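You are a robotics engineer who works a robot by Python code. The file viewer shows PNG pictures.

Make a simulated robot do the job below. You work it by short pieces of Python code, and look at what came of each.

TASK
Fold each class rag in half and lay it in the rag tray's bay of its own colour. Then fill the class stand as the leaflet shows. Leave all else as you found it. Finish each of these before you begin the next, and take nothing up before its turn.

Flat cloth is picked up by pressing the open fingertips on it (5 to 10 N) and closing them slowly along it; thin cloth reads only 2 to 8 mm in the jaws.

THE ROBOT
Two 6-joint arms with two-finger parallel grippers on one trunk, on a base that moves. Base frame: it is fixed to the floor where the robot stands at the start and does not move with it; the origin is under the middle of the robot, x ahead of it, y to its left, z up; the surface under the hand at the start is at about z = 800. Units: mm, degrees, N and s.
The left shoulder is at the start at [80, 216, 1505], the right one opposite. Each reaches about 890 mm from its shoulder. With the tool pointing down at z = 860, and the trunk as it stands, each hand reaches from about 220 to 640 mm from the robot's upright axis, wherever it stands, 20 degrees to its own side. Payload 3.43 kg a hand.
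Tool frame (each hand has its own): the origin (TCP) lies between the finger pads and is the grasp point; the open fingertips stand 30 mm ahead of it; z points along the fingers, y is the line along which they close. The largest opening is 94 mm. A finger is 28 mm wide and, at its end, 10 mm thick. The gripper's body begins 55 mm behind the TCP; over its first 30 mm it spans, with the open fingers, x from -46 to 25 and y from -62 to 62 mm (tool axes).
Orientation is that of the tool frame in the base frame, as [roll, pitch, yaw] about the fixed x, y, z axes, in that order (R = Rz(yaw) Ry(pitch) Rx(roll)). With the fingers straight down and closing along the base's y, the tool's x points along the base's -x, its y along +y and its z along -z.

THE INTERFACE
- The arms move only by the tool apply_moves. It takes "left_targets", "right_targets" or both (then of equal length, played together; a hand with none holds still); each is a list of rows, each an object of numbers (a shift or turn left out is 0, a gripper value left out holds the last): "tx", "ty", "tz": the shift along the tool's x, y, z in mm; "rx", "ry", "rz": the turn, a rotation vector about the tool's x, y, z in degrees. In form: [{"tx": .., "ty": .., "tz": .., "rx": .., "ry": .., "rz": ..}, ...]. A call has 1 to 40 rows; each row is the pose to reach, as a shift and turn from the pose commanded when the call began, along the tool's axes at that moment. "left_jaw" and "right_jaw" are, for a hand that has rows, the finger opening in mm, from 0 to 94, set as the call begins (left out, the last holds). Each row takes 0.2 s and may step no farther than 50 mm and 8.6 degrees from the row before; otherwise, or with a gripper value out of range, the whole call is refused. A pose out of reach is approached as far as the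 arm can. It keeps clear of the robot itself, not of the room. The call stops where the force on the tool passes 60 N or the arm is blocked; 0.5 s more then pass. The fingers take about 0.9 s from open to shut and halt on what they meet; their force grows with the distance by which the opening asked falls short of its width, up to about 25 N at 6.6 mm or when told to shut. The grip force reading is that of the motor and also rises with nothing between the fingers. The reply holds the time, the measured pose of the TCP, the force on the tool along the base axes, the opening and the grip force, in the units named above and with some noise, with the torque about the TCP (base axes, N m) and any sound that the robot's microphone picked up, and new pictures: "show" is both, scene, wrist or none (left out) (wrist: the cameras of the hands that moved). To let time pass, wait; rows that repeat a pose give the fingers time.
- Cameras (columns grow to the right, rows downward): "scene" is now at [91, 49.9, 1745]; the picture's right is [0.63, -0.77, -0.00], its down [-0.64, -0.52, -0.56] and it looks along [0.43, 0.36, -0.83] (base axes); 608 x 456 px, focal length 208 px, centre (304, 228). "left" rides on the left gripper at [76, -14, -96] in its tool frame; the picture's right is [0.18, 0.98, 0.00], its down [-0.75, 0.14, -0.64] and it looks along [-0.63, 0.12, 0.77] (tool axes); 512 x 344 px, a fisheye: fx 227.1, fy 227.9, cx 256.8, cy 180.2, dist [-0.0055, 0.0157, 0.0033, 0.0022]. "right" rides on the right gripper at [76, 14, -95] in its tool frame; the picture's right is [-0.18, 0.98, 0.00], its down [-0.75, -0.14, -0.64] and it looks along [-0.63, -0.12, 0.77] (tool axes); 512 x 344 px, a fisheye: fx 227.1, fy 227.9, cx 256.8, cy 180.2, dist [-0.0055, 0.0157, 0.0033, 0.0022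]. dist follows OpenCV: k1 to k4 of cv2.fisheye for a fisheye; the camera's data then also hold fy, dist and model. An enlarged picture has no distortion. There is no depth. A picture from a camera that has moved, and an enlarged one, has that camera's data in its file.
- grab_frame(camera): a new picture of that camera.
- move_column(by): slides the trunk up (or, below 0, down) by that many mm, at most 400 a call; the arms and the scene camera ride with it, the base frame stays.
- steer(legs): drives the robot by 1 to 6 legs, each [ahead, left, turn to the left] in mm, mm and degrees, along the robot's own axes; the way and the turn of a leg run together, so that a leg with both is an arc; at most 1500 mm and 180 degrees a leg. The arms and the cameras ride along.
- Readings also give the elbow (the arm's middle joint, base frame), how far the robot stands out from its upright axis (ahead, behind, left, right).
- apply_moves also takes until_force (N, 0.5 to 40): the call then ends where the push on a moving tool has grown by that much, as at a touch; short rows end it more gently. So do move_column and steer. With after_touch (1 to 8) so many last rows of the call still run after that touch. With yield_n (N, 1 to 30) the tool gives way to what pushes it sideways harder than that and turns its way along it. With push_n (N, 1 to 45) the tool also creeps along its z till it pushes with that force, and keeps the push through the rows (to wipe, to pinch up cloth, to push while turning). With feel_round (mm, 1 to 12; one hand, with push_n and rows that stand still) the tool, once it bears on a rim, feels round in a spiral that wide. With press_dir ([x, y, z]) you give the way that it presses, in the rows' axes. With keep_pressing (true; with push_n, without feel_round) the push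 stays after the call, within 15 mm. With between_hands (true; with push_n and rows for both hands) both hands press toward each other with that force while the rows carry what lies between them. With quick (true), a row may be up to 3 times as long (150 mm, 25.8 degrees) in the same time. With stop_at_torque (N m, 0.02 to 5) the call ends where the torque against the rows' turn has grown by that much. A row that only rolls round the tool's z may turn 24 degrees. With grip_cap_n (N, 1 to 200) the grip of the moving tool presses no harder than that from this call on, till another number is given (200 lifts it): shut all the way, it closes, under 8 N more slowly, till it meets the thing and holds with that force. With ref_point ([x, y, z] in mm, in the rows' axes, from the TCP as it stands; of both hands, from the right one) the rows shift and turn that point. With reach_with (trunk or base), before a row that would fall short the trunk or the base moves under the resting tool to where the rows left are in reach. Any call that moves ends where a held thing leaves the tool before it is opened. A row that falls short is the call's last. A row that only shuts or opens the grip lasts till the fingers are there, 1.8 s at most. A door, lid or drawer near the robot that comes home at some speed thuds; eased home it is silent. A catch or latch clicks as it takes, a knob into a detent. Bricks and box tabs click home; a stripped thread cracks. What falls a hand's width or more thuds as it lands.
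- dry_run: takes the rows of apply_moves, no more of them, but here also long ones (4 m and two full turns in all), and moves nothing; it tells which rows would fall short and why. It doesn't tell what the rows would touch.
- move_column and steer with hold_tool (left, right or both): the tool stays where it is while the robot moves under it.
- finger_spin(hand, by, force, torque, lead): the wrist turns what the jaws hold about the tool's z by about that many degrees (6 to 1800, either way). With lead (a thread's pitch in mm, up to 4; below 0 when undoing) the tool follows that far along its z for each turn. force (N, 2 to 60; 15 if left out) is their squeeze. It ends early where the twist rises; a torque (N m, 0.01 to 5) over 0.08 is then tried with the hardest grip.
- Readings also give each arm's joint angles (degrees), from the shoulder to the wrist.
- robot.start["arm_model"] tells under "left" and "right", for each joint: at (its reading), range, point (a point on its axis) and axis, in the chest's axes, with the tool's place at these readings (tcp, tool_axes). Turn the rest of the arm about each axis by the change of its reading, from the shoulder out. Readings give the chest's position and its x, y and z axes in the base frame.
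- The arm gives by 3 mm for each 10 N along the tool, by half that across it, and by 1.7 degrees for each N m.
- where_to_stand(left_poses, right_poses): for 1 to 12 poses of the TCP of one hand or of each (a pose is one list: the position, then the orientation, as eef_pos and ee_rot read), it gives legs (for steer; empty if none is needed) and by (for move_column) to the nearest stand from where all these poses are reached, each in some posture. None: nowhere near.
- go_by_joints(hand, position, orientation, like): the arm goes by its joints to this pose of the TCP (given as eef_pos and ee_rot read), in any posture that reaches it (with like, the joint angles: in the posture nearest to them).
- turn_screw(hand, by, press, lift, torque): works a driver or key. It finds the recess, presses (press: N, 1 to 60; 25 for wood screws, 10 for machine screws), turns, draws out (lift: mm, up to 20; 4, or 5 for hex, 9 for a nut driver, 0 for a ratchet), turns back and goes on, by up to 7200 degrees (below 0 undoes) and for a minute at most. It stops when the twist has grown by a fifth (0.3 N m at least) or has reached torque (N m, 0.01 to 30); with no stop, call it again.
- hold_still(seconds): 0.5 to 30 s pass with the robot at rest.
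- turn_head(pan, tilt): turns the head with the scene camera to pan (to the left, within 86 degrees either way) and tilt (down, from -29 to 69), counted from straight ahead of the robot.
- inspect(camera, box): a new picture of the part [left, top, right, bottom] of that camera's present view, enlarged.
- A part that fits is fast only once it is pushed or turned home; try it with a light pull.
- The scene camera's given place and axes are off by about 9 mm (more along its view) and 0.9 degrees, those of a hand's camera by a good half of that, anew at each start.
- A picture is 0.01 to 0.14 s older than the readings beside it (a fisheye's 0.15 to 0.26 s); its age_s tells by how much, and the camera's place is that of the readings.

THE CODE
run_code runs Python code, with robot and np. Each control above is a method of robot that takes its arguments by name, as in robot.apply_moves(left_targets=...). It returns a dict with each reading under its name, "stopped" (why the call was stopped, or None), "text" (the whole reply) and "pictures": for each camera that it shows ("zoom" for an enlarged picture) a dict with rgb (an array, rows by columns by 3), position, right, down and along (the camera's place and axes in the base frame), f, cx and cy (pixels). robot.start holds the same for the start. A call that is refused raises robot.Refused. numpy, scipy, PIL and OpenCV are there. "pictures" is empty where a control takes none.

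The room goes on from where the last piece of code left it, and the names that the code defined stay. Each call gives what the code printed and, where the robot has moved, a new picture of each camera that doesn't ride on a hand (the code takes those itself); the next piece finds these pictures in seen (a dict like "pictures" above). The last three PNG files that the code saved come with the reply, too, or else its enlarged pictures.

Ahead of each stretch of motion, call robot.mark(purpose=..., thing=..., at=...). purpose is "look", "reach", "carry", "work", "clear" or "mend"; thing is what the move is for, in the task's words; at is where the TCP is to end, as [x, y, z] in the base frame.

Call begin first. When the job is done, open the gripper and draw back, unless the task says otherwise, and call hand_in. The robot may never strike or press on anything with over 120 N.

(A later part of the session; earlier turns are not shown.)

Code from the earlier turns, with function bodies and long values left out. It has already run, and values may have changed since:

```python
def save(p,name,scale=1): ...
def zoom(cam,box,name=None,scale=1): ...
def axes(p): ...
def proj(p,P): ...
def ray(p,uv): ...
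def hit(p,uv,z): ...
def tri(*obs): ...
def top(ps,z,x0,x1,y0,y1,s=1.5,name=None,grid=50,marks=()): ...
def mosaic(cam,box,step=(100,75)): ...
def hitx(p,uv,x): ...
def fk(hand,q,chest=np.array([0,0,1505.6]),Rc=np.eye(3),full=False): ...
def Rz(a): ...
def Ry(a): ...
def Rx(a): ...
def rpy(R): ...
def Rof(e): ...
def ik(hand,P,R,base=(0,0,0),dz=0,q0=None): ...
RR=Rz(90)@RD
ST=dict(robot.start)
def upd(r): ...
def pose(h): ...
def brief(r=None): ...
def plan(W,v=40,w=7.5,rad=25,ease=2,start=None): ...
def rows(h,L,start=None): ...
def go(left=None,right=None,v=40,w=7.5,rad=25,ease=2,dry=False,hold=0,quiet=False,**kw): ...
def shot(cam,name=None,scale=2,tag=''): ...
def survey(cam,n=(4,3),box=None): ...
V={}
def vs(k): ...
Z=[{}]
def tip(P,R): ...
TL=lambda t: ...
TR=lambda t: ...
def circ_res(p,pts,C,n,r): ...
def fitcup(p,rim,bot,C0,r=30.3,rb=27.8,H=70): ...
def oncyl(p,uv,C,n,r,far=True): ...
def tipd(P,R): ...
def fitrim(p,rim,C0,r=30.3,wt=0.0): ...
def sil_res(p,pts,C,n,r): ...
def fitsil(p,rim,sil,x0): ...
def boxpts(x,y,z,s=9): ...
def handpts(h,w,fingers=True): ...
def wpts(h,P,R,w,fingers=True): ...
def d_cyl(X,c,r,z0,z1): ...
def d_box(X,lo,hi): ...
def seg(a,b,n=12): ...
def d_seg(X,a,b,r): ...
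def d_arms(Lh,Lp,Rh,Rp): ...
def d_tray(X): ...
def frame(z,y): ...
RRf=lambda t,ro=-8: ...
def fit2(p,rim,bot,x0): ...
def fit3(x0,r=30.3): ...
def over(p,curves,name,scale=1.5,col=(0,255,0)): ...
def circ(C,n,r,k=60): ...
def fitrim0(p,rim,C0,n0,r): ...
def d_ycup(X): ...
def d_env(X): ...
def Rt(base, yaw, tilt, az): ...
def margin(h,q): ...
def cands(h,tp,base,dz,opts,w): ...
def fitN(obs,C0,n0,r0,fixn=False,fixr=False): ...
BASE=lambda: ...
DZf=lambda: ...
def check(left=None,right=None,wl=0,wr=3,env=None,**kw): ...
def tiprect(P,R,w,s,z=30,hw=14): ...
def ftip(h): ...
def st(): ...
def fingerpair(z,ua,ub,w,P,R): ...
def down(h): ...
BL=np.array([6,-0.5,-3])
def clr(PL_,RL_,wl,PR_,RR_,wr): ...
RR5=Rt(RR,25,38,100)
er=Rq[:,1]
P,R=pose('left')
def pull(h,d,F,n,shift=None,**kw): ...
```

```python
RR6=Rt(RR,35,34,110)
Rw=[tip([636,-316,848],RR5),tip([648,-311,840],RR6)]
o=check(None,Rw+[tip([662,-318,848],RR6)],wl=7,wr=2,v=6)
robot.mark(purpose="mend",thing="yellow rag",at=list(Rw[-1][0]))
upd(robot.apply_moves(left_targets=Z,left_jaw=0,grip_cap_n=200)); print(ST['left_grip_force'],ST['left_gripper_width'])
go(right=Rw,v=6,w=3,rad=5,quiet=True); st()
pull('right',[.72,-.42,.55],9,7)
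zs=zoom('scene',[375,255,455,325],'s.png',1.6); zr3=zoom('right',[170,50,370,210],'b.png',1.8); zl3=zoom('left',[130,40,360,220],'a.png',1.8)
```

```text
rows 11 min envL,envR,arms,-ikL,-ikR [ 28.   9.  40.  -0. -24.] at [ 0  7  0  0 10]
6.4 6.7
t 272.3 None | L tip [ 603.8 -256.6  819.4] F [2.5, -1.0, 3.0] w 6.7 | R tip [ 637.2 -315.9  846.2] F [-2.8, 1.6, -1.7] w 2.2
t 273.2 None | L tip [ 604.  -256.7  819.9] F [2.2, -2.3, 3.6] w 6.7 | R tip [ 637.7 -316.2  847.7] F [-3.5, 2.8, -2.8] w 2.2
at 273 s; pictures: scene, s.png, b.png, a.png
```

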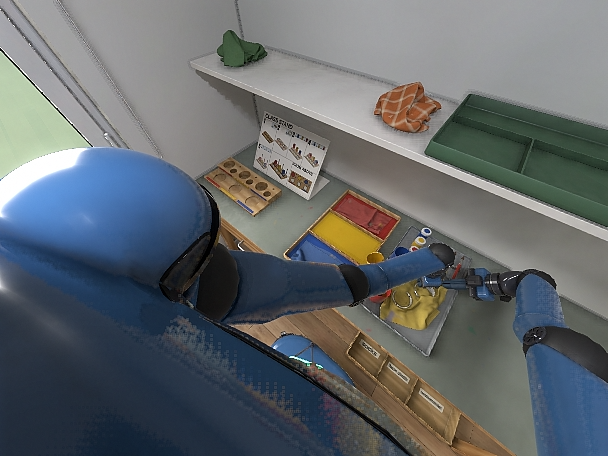

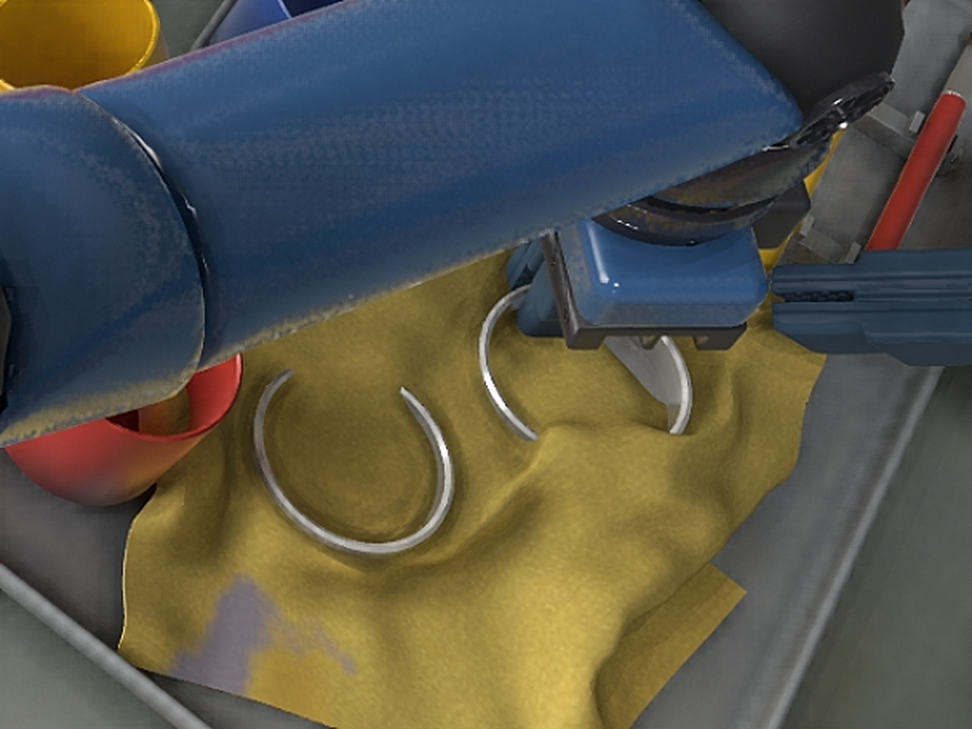

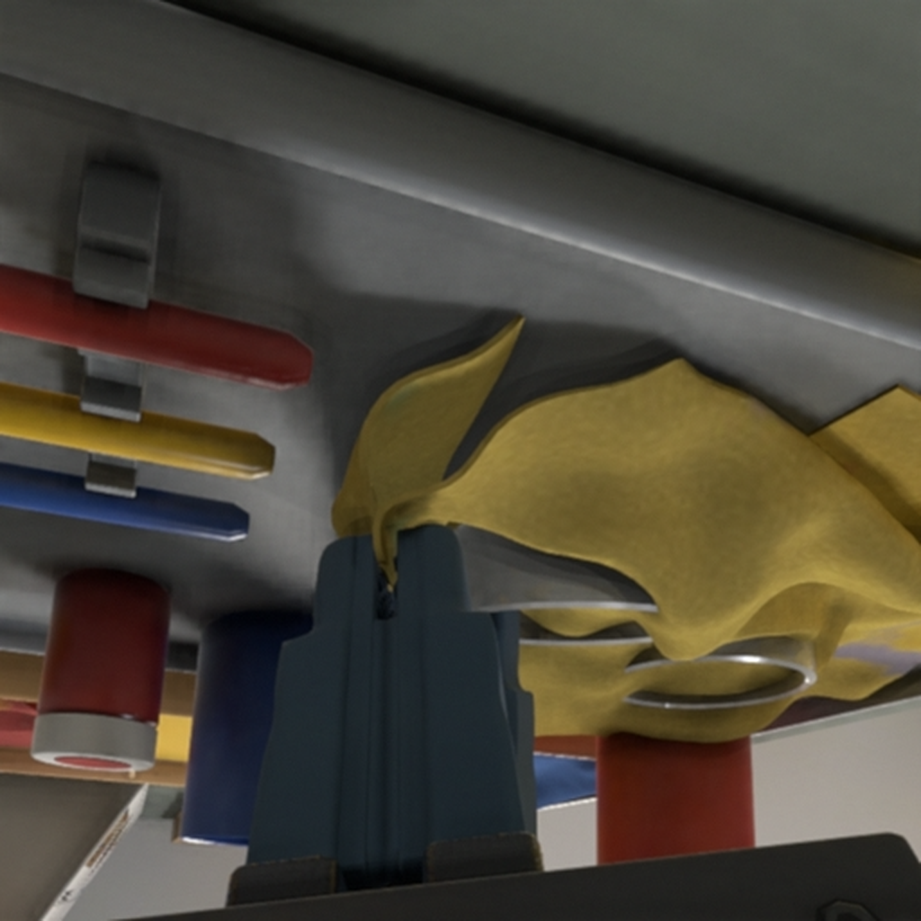

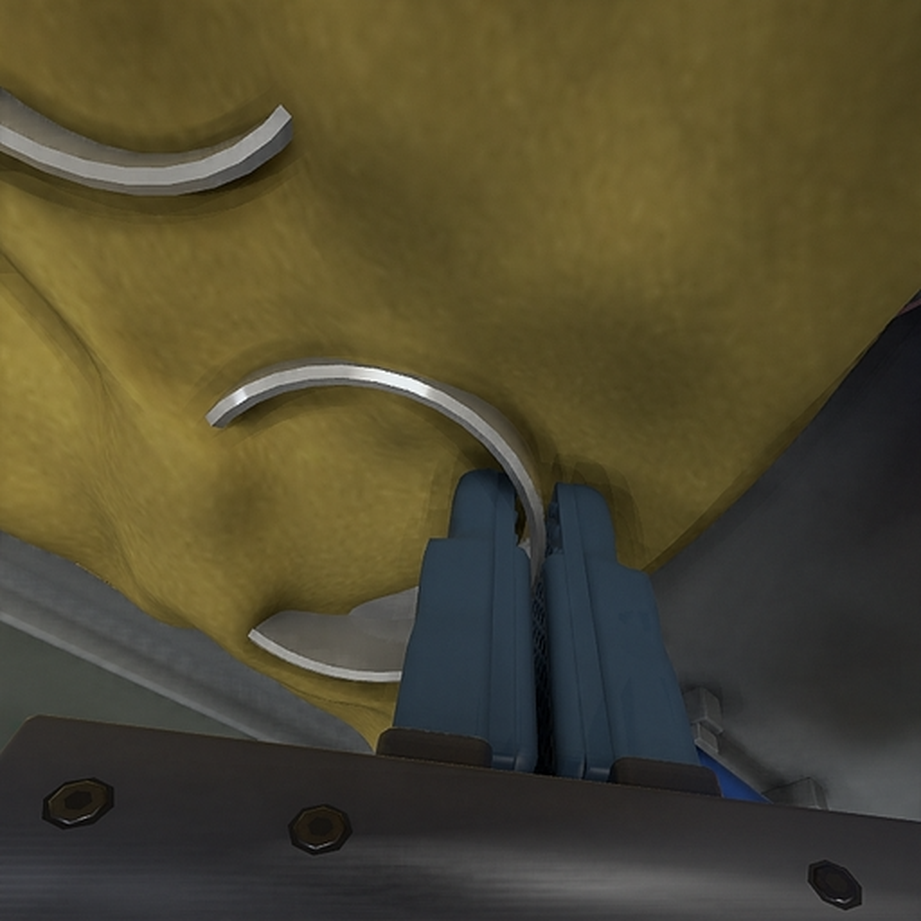

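```python
zk=zoom('left',[190,165,240,212],'a.png',1.8); zrk=zoom('right',[245,120,320,170],'b.png',1.8); zsk=zoom('scene',[413,277,445,305],'s.png',1.6)
```

```text
at 273 s; pictures: a.png, b.png, s.png
```

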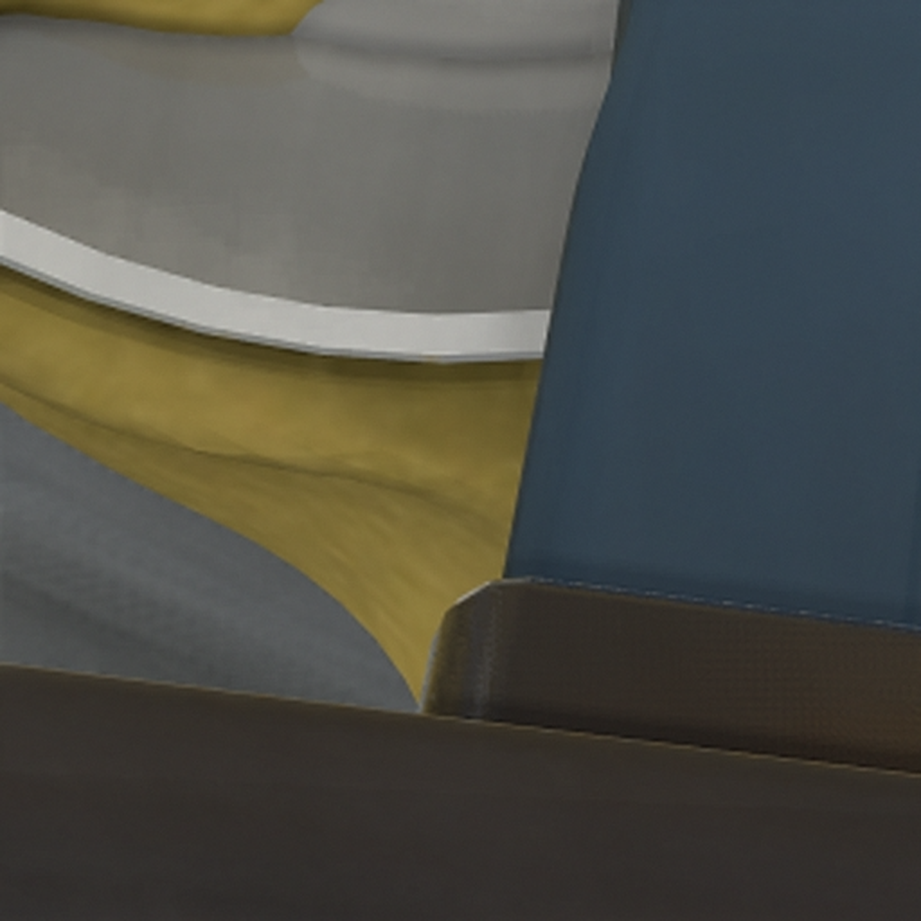

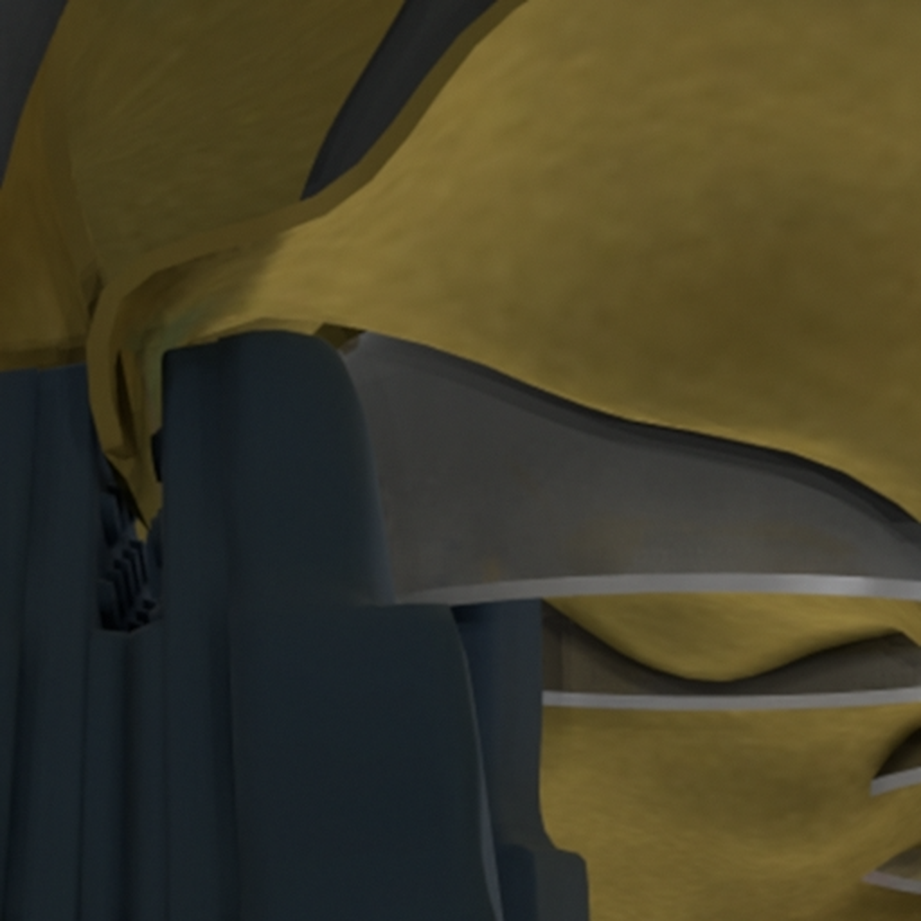

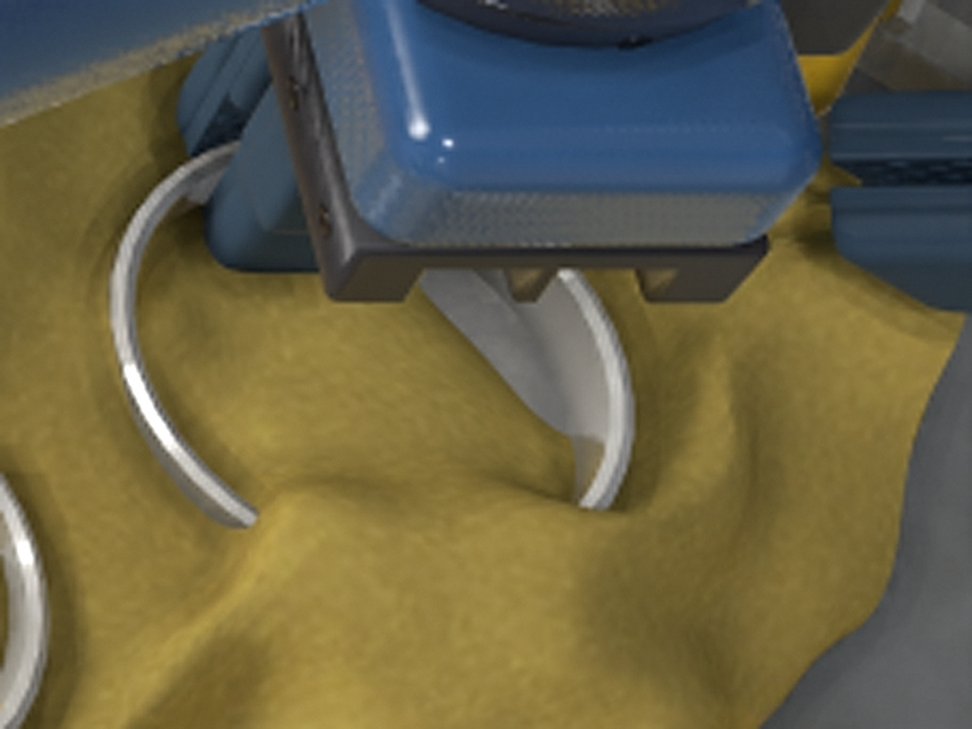

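```python
print(ST['text'])
V['yl6']=survey('left',(4,3)); shot('left','l.png',2); zoom('scene',[345,245,465,345],'s.png',1.8)
```

```text
time_s: 273.2
left_eef_pos: [600.2, -251.5, 849.2]
left_ee_rot: [179.8, 12.5, 125.2]
left_wrist_force: [2.2, -2.3, 3.6]
left_mean force: [2.02, -1.95, 4.08]
left_ft_torque: [-0.13, -0.03, 0.06]
left_gripper_width: 6.7
left_grip_force: 6.6
left_joint angles: [-29.8, 38.8, 0.0, 46.5, 5.3, -74.0, -26.0]
left_elbow: [300.1, -60.5, 1110.8]
right_eef_pos: [641.8, -333.8, 871.6]
right_ee_rot: [-168.8, 35.6, -58.1]
right_wrist_force: [-3.5, 2.8, -2.8]
right_mean force: [-2.97, 2.23, -2.64]
right_ft_torque: [0.05, 0.14, 0.03]
right_gripper_width: 2.2
right_grip_force: 25.1
right_joint angles: [8.7, 54.9, 0.0, 12.3, 34.2, -84.1, -135.8]
right_elbow: [393.1, -411.7, 1191.3]
right hand out of reach, approached as far as the arm can: row 2 (row 2: the arm is stretched; short by 0.0 mm and 0.0 degrees)
right joints allow a turn about the tool's z of: [30.0, -20.0]
trunk travel left (down, up): [-704.0, 136.0]
robot x, y, heading: [1.9, -144.3, 0.1]
stands out: [723.0, 332.0, 324.0, 366.0]
chest position: [0.1, -149.7, 1370.8]
chest axes: [[1.0, 0.0012, -0.0001], [-0.0012, 1.0, 0.0], [0.0001, 0.0, 1.0]]
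head pan, tilt: [39.3, 55.8]
at 273 s; pictures: l.png, s.png
```

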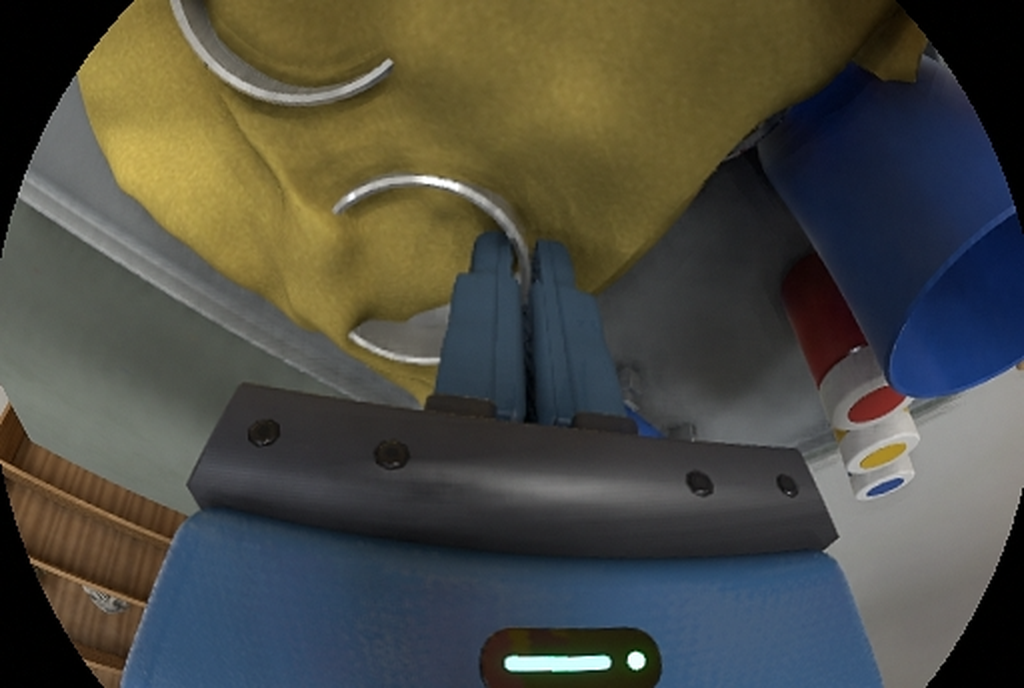

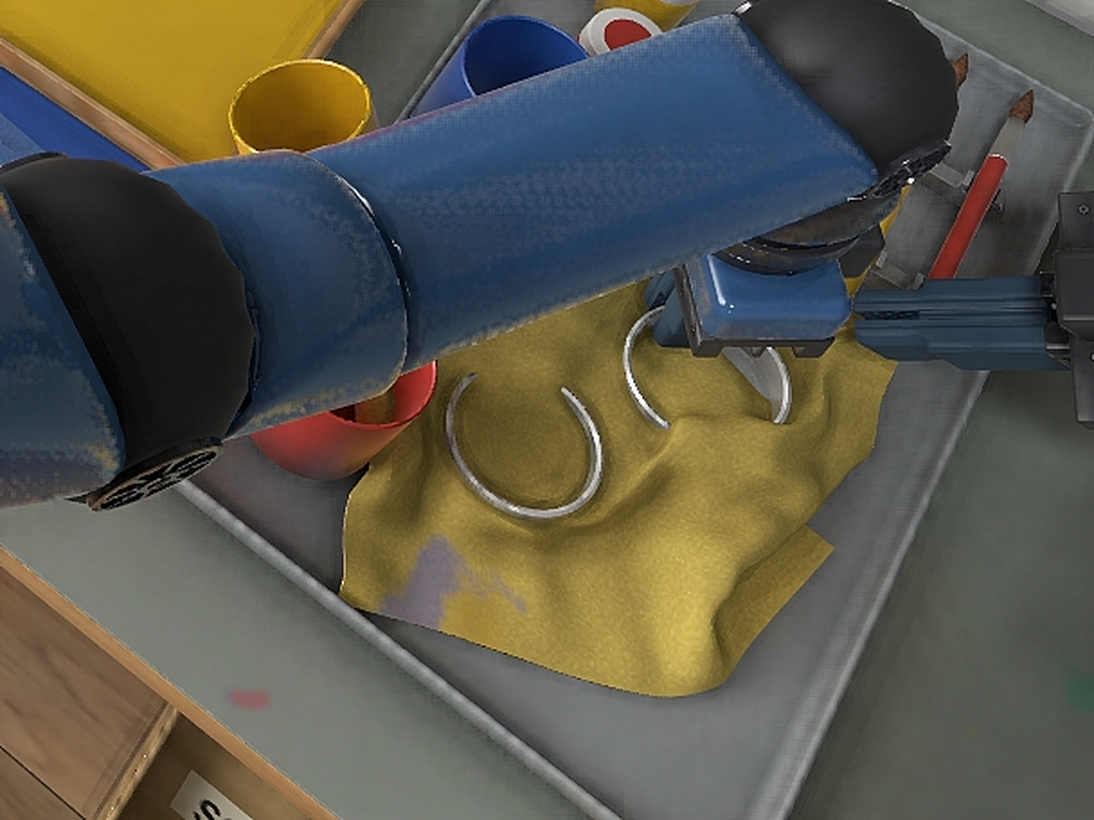

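```python
RR7=Rt(RR,15,34,90)
P,R=pose('left')
robot.mark(purpose="mend",thing="yellow rag",at=list(P+[-26,-3,-2]))
go(right=[tip([636,-309,821],RR7)],v=8,w=4,quiet=True); st()
P,R=pose('left')
o=check([(P+[-28,-3,-1],R)],None,wl=7,wr=2,v=6)
go(left=[(P+[-28,-3,-1],R)],v=3,ease=0,quiet=True,until_force=9); st()
zs=zoom('scene',[375,255,455,325],'s.png',1.6); zr3=zoom('right',[170,50,370,210],'b.png',1.8); zl3=zoom('left',[130,40,360,220],'a.png',1.8)
```

```text
t 274.2 None | L tip [ 604.  -256.5  819.7] F [3.6, -1.6, 4.3] w 6.7 | R tip [ 640.9 -315.9  841.7] F [-1.7, 0.9, -0.5] w 2.2
rows 7 min envL,envR,arms,-ikL,-ikR [26.  8. 47. -0. -0.] at [3 0 0 6 0]
t 276.5 None | L tip [ 582.5 -259.2  820.9] F [10.9, -3.1, 3.5] w 8.5 | R tip [ 635.1 -313.7  839.4] F [-9.8, 4.3, -1.7] w 2.6
at 277 s; pictures: scene, s.png, b.png, a.png
```

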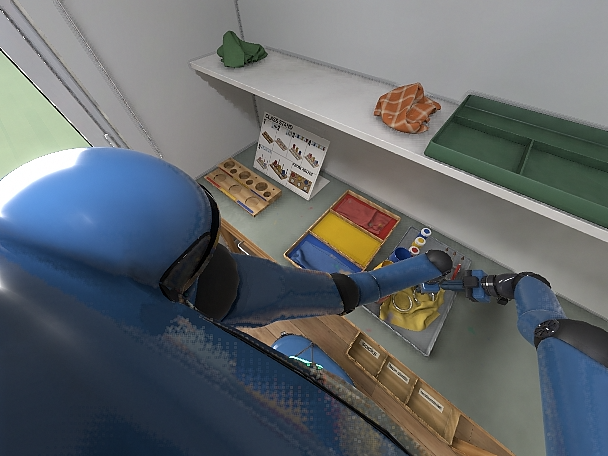

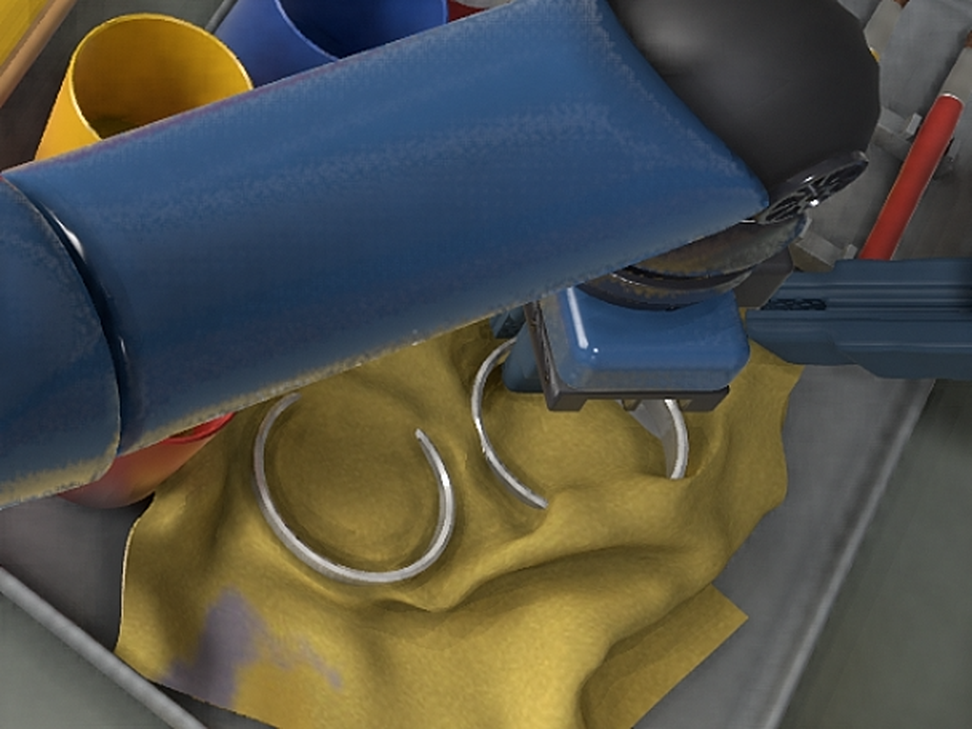

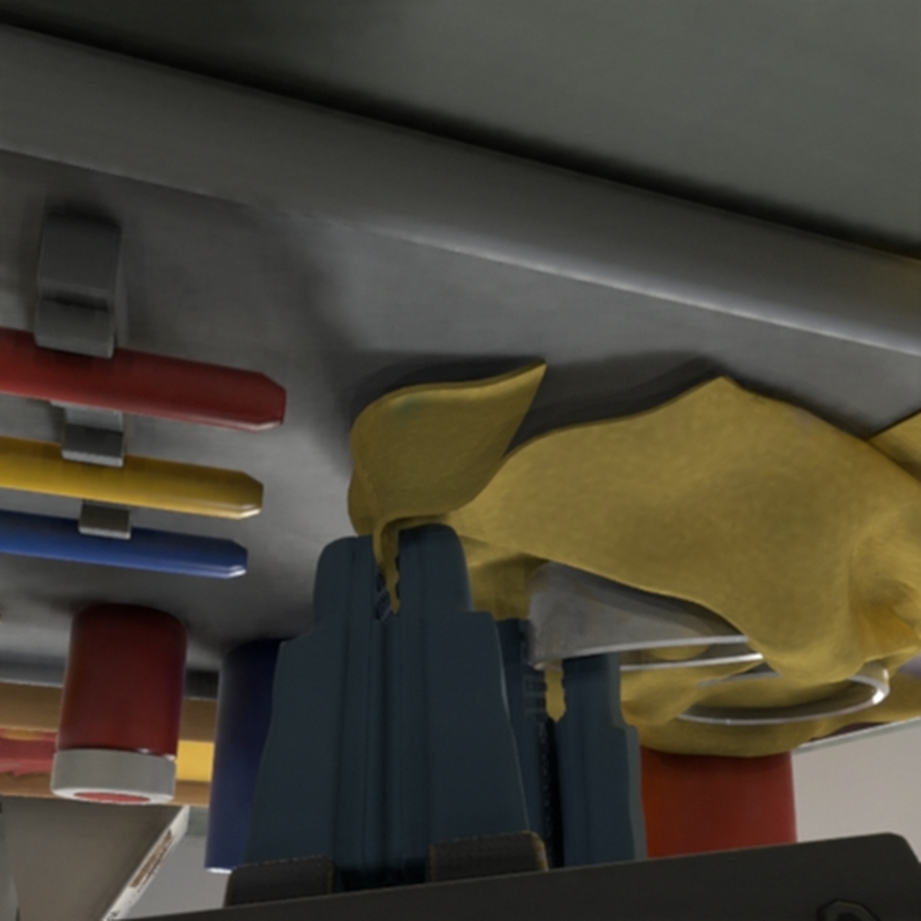

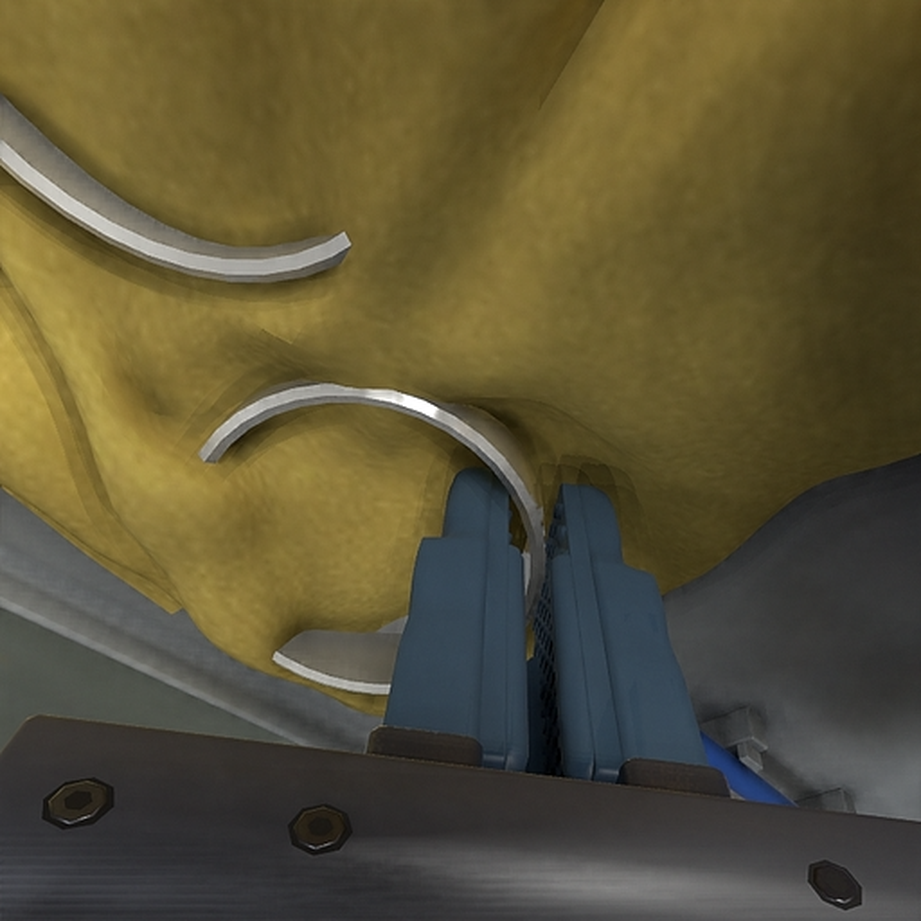

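```python
P,R=pose('right')
for d in([0,0,0],[-10,0,0],[-16,0,2],[-22,0,4],[-30,0,4]):
    print(d,robot.dry_run(right_targets=rows('right',[(P+d,R)]))['text'][:230])
print(np.round(R,2),np.round(RR7,2))
for t_ in([631,-308,823],[641,-308,823],[653,-308,819]): print(t_,ik('right',tip(t_,RR7)[0],RR7,base=BASE(),dz=DZf(),q0=np.array(ST['right_joint angles']))[:2])
```

```text
[0, 0, 0] every row is in reach
[-10, 0, 0] right hand would fall short: row 1 (row 1: joint 3 at its end (1 is at the shoulder); short by 9.0 mm and 0.0 degrees; another posture of the arm reaches the last pose; with reach_with the robot looks for a place from which the ro
[-16, 0, 2] right hand would fall short: row 1 (row 1: joint 3 at its end (1 is at the shoulder); short by 15.0 mm and 0.0 degrees; another posture of the arm reaches the last pose; with reach_with the robot looks for a place from which the r
[-22, 0, 4] right hand would fall short: row 1 (row 1: joint 3 at its end (1 is at the shoulder); short by 22.0 mm and 0.0 degrees; another posture of the arm reaches the last pose; with reach_with the robot looks for a place from which the r
[-30, 0, 4] right hand would fall short: row 1 (row 1: joint 3 at its end (1 is at the shoulder); short by 30.0 mm and 0.0 degrees; another posture of the arm reaches the last pose; with reach_with the robot looks for a place from which the r
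[[ 0.4 -0.9 -0.1]
 [-0.7 -0.4  0.6]
 [-0.6 -0.1 -0.8]] [[ 0.3 -1.   0. ]
 [-0.8 -0.2  0.6]
 [-0.5 -0.1 -0.8]]
[631, -308, 823] (array([   7.9,   56.6,    0. ,    2. ,   36.6,  -70.3, -129.6]), 18.3647518441723)
[641, -308, 823] (array([   7.7,   57. ,    0. ,    2. ,   36.5,  -69.8, -129.2]), 11.30392265931227)
[653, -308, 819] (array([   7.4,   57.1,    0. ,    2. ,   36.5,  -68.8, -128.9]), 0.9990541918380129)
at 277 s; pictures: scene
```

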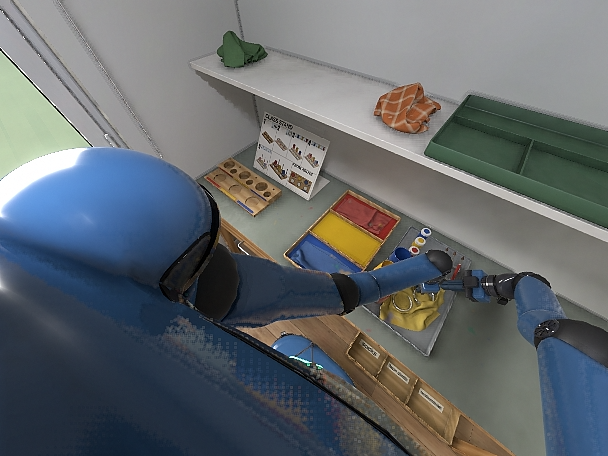

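```python
brief(); print(ST['right_joint angles'])
for d in([0,0,10],[0,0,25],[10,0,0],[0,0,-5],[5,0,15]):
    print(d,robot.dry_run(right_targets=rows('right',[(P+d,R)]))['text'][:140])
q=np.array(ST['right_joint angles'])
chest=np.array(ST['chest position'])
for e in(2,6,10,12,14,20,30):
    qq=q.copy();qq[3]=e; pts_=fk('right',qq,chest,np.eye(3),True)[2]; print(e,np.linalg.norm(pts_[5]-pts_[1]).round(1))
```

```text
t 276.5 stopped: None chest [   0.6 -150.2 1373.3]
  left [ 578.2 -253.9  850.1] [179.3  13.2 125.7] F [10.9 -3.1  3.5] w 8.5 g 11.9 q [-31.  34.  55.   5. -77. -24.]
  right [ 638.4 -331.3  863.5] [-169.8   35.4  -62.1] F [-9.8  4.3 -1.7] w 2.6 g 24.6 q [   9.   58.    2.   35.  -77. -136.]
  > left joints allow a turn about the tool's z of: [140.0, -190.0]
[8.6, 58.4, 0.0, 2.5, 35.2, -77.4, -136.2]
[0, 0, 10] right hand would fall short: row 1 (row 1: joint 3 at its end (1 is at the shoulder); short by 7.0 mm and 0.0 degrees; another posture of th
[0, 0, 25] right hand would fall short: row 1 (row 1: joint 3 at its end (1 is at the shoulder); short by 22.0 mm and 0.0 degrees; another posture of t
[10, 0, 0] right hand would fall short: row 1 (row 1: the arm is stretched; short by 7.0 mm and 0.0 degrees; the last pose is in reach with the trunk m
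[0, 0, -5] every row is in reach
[5, 0, 15] every row is in reach
2 681.2
6 682.9
10 683.9
12 684.0
14 684.0
20 682.6
30 676.1
at 277 s; pictures: scene
```

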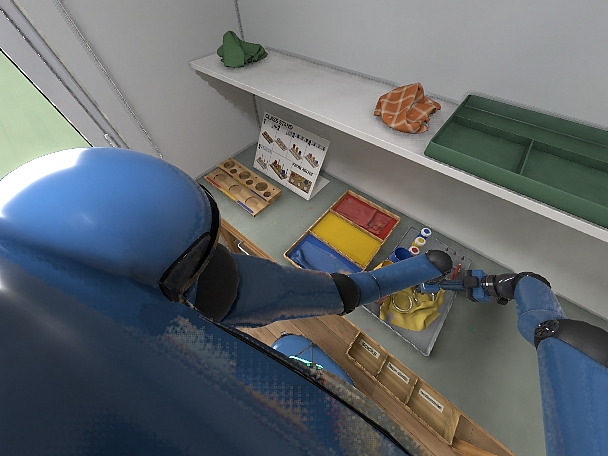

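```python
RR8=Rt(RR,20,35,100)
Pt=tip([588,-345,868],RR8)[0]
q0=np.array(ST['right_joint angles']); qb=q0.copy(); qb[3]=50; qb[1]=30
q1,e,_=ik('right',Pt,RR8,base=BASE(),dz=DZf(),q0=qb); print(q1.round(),e)
for s_ in np.linspace(0,1,7):
    p_,T_=fk('right',q0+(q1-q0)*s_,np.array(ST['chest position']),np.eye(3)); X=wpts('right',p_,T_,20); print((p_+30*T_[:,2]).round(),round(d_env(X)),X[:,2].min().round())
P,R=pose('left')
robot.mark(purpose="mend",thing="yellow rag",at=list(Pt))
go(left=[(P+[13,-1,-4],R)],v=5,quiet=True); st()
upd(robot.apply_moves(right_targets=Z,right_jaw=20)); st()
upd(robot.go_by_joints(hand='right',position=[float(x) for x in Pt],orientation=[float(x) for x in rpy(RR8)],like=[float(x) for x in q1])); st(); print(ST['right_joint angles'])
zs=zoom('scene',[375,255,455,335],'s.png',1.6); zr3=zoom('right',[150,40,390,210],'b.png',1.8); zl3=zoom('left',[110,40,360,220],'a.png',1.8)
```

```text
[  12.   32.    0.   60.   33. -104. -117.] 4.860479022291763e-13
[ 635. -316.  840.] 7 829.0
[ 638. -321.  840.] 7 829.0
[ 636. -326.  842.] 10 831.0
[ 630. -332.  846.] 14 836.0
[ 620. -337.  852.] 21 841.0
[ 606. -342.  859.] 34 849.0
[ 588. -346.  868.] 53 858.0
t 278.0 None | L tip [ 590.7 -261.2  817.2] F [3.7, -2.4, 7.7] w 8.1 | R tip [ 636.3 -314.1  840. ] F [-6.3, 1.5, -1.8] w 2.3
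t 279.3 None | L tip [ 588.9 -261.3  815.4] F [0.8, -1.2, 2.7] w 7.1 | R tip [ 639.1 -315.6  841.1] F [-0.3, -0.3, 0.3] w 19.9
t 281.6 None | L tip [ 588.6 -261.2  815.4] F [0.0, -0.4, 3.8] w 7.1 | R tip [ 587.9 -345.7  868.3] F [-0.5, -0.5, 0.1] w 19.9
[12.1, 32.0, 0.0, 60.3, 33.2, -104.1, -117.2]
at 282 s; pictures: scene, s.png, b.png, a.png
```

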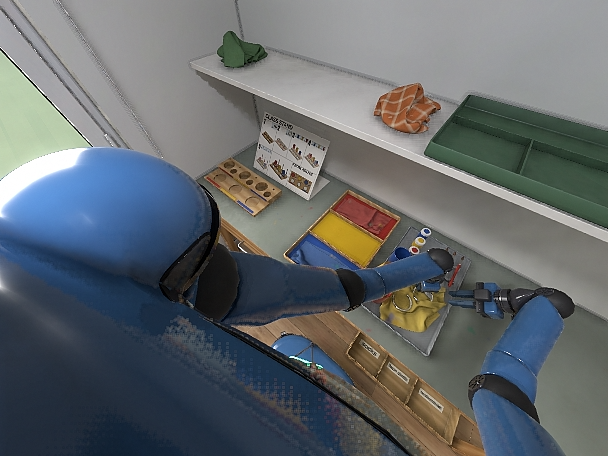

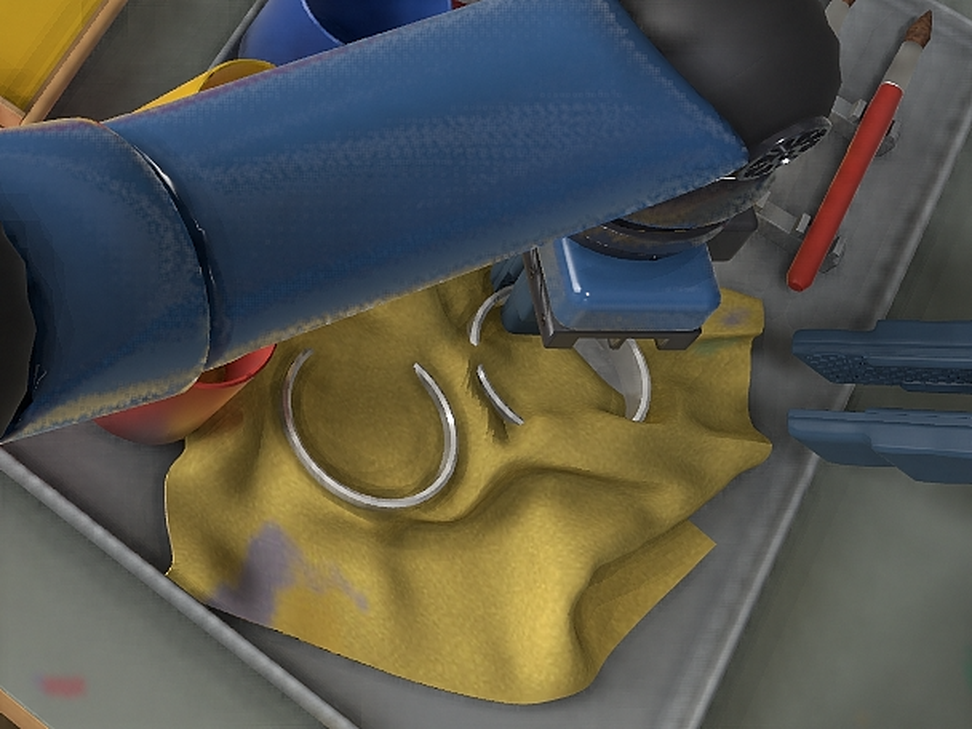

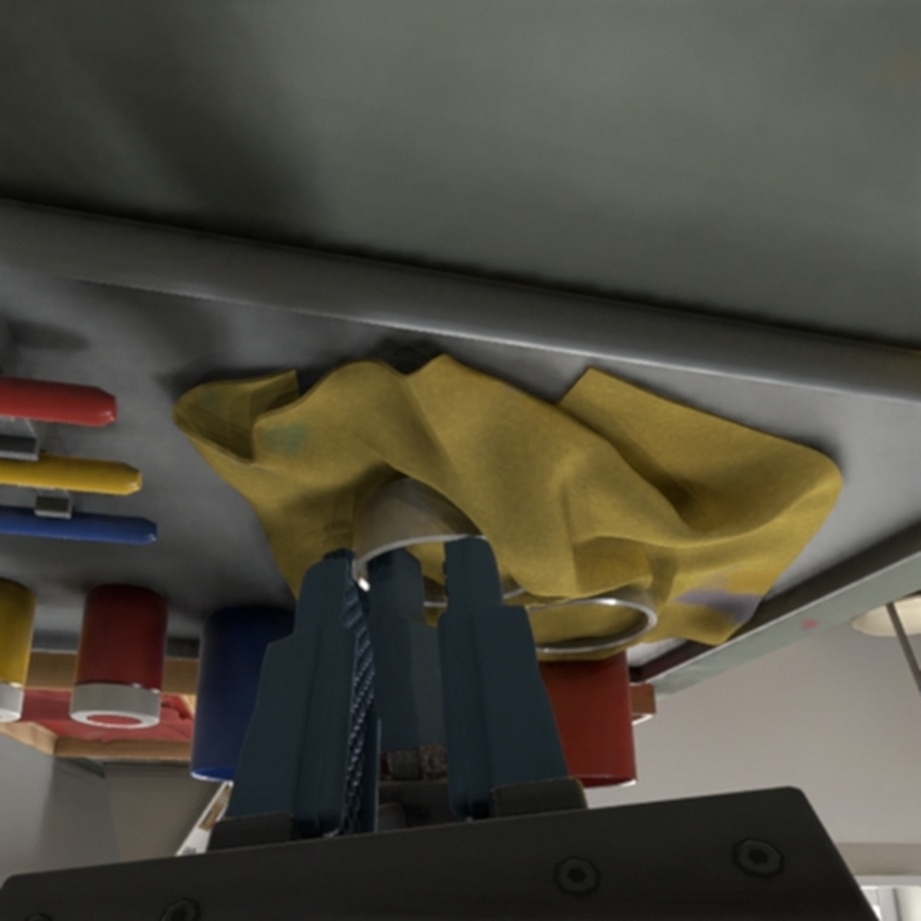

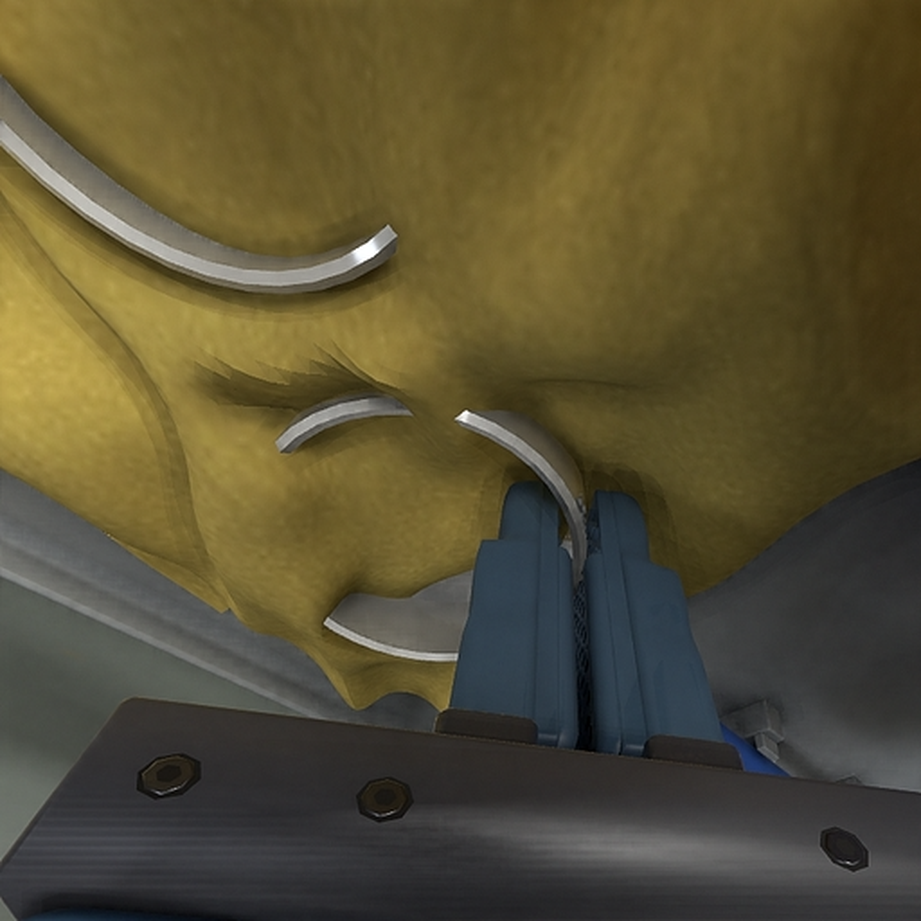

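```python
BR=np.array([-5.6,0.4,2.5])
def cor(p,h):
    q=dict(p); q['position']=np.array(p['position'])-pose(h)[1]@(BL if h=='left' else BR); return q
zc=cor(zr3,'right')
for z in(806,816): print(z,[hit(zc,np.array(u)/1.8,z).round() for u in[(375,362),(408,372),(443,355),(295,370),(590,368),(400,470)]])
zoom('scene',[345,235,425,305],'s.png',1.6); shot('left','l.png',2); shot('right','r.png',2)
```

```text
806 [array([ 594., -346.,  806.]), array([ 586., -344.,  806.]), array([ 578., -351.,  806.]), array([ 614., -340.,  806.]), array([ 541., -353.,  806.]), array([ 580., -301.,  806.])]
816 [array([ 596., -358.,  816.]), array([ 588., -356.,  816.]), array([ 581., -362.,  816.]), array([ 614., -352.,  816.]), array([ 547., -364.,  816.]), array([ 583., -316.,  816.])]
at 282 s; pictures: s.png, l.png, r.png
```

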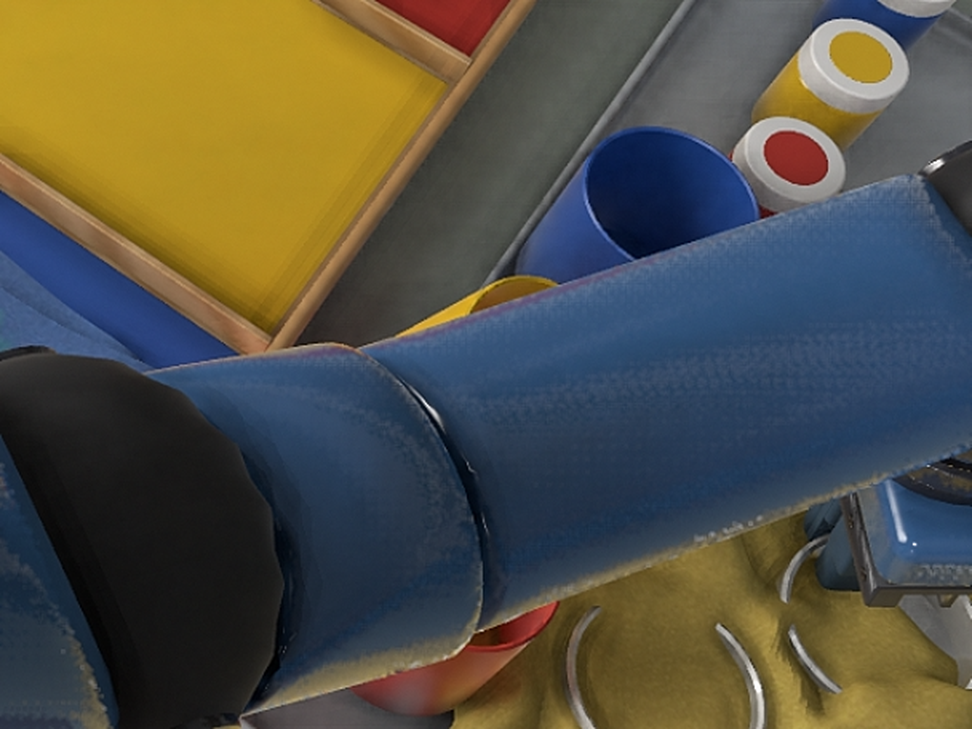

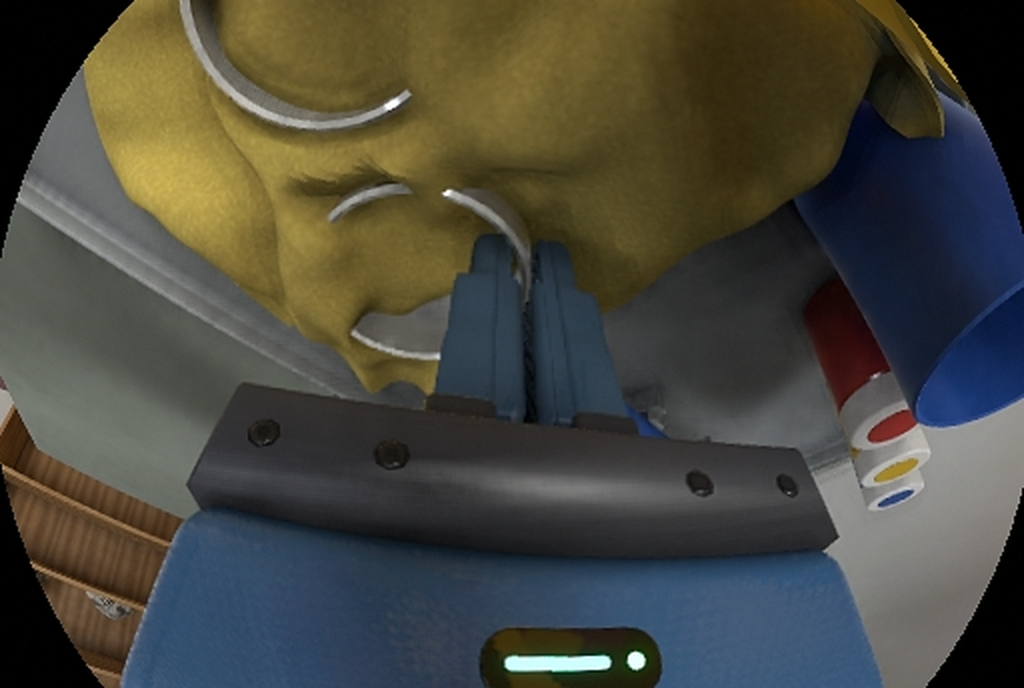

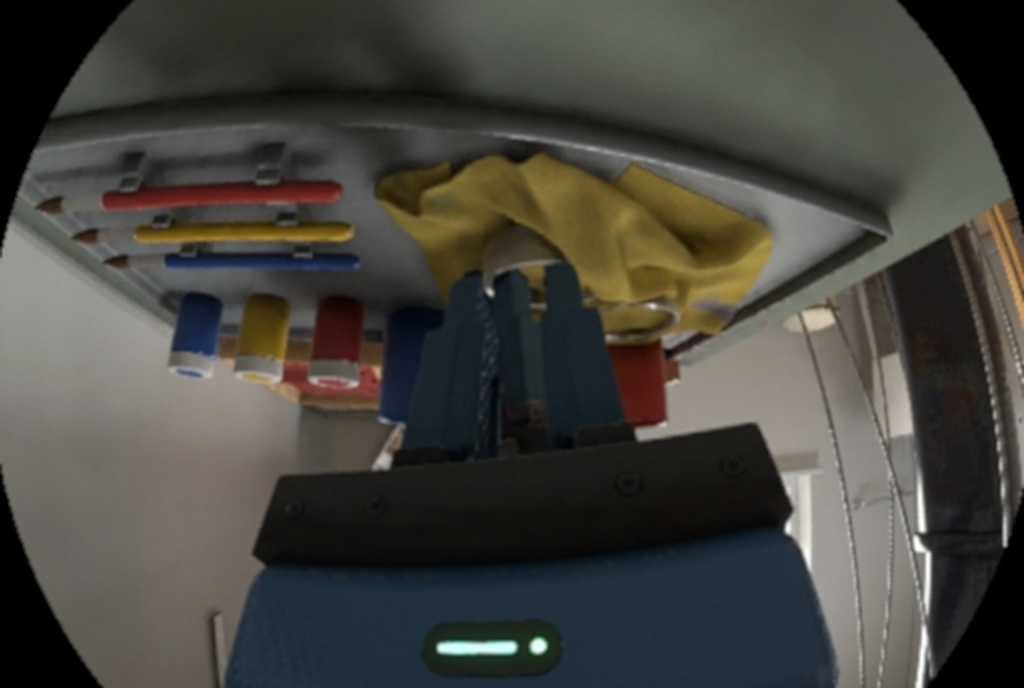

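```python
RR8=Rt(RR,15,32,100)
Tr=np.array([584,-327,815.5])
Rw=[tip(Tr-26*RR8[:,2],RR8),tip(Tr,RR8)]
o=check(None,Rw,wl=7,wr=30,v=10)
robot.mark(purpose="reach",thing="yellow rag",at=list(Rw[-1][0]))
go(right=Rw,v=10,rad=6,quiet=True,right_jaw=30); st()
upd(robot.apply_moves(right_targets=Z*4,push_n=6,press_dir=down('right'))); st()
upd(robot.apply_moves(right_targets=Z*4,push_n=6,press_dir=down('right'),right_jaw=0)); st(); print(ST['right_grip_force'],ST['left_grip_force'])
zs=zoom('scene',[375,255,455,335],'s.png',1.6); zr3=zoom('right',[150,40,390,210],'b.png',1.8); zoom('left',[380,0,500,90],'a.png',1.2)
```

```text
rows 8 min envL,envR,arms,-ikL,-ikR [28. 29. 34. -0. -0.] at [0 7 7 0 7]
t 283.6 None | L tip [ 588.6 -261.1  815.4] F [0.2, 0.1, 3.6] w 7.1 | R tip [ 584.2 -326.3  815.6] F [0.1, 0.3, 2.3] w 30.2
t 284.5 None | L tip [ 588.3 -260.9  815.4] F [1.1, -0.3, 3.2] w 6.6 | R tip [ 584.3 -326.3  815.2] F [-0.6, 0.9, 4.4] w 30.2
t 290.3 None | L tip [ 588.3 -260.1  814.6] F [0.6, 0.0, 3.1] w 6.8 | R tip [ 584.6 -325.8  814.2] F [-1.6, 0.5, 5.6] w 3.5
4.8 6.9
at 290 s; pictures: scene, s.png, b.png, a.png
```

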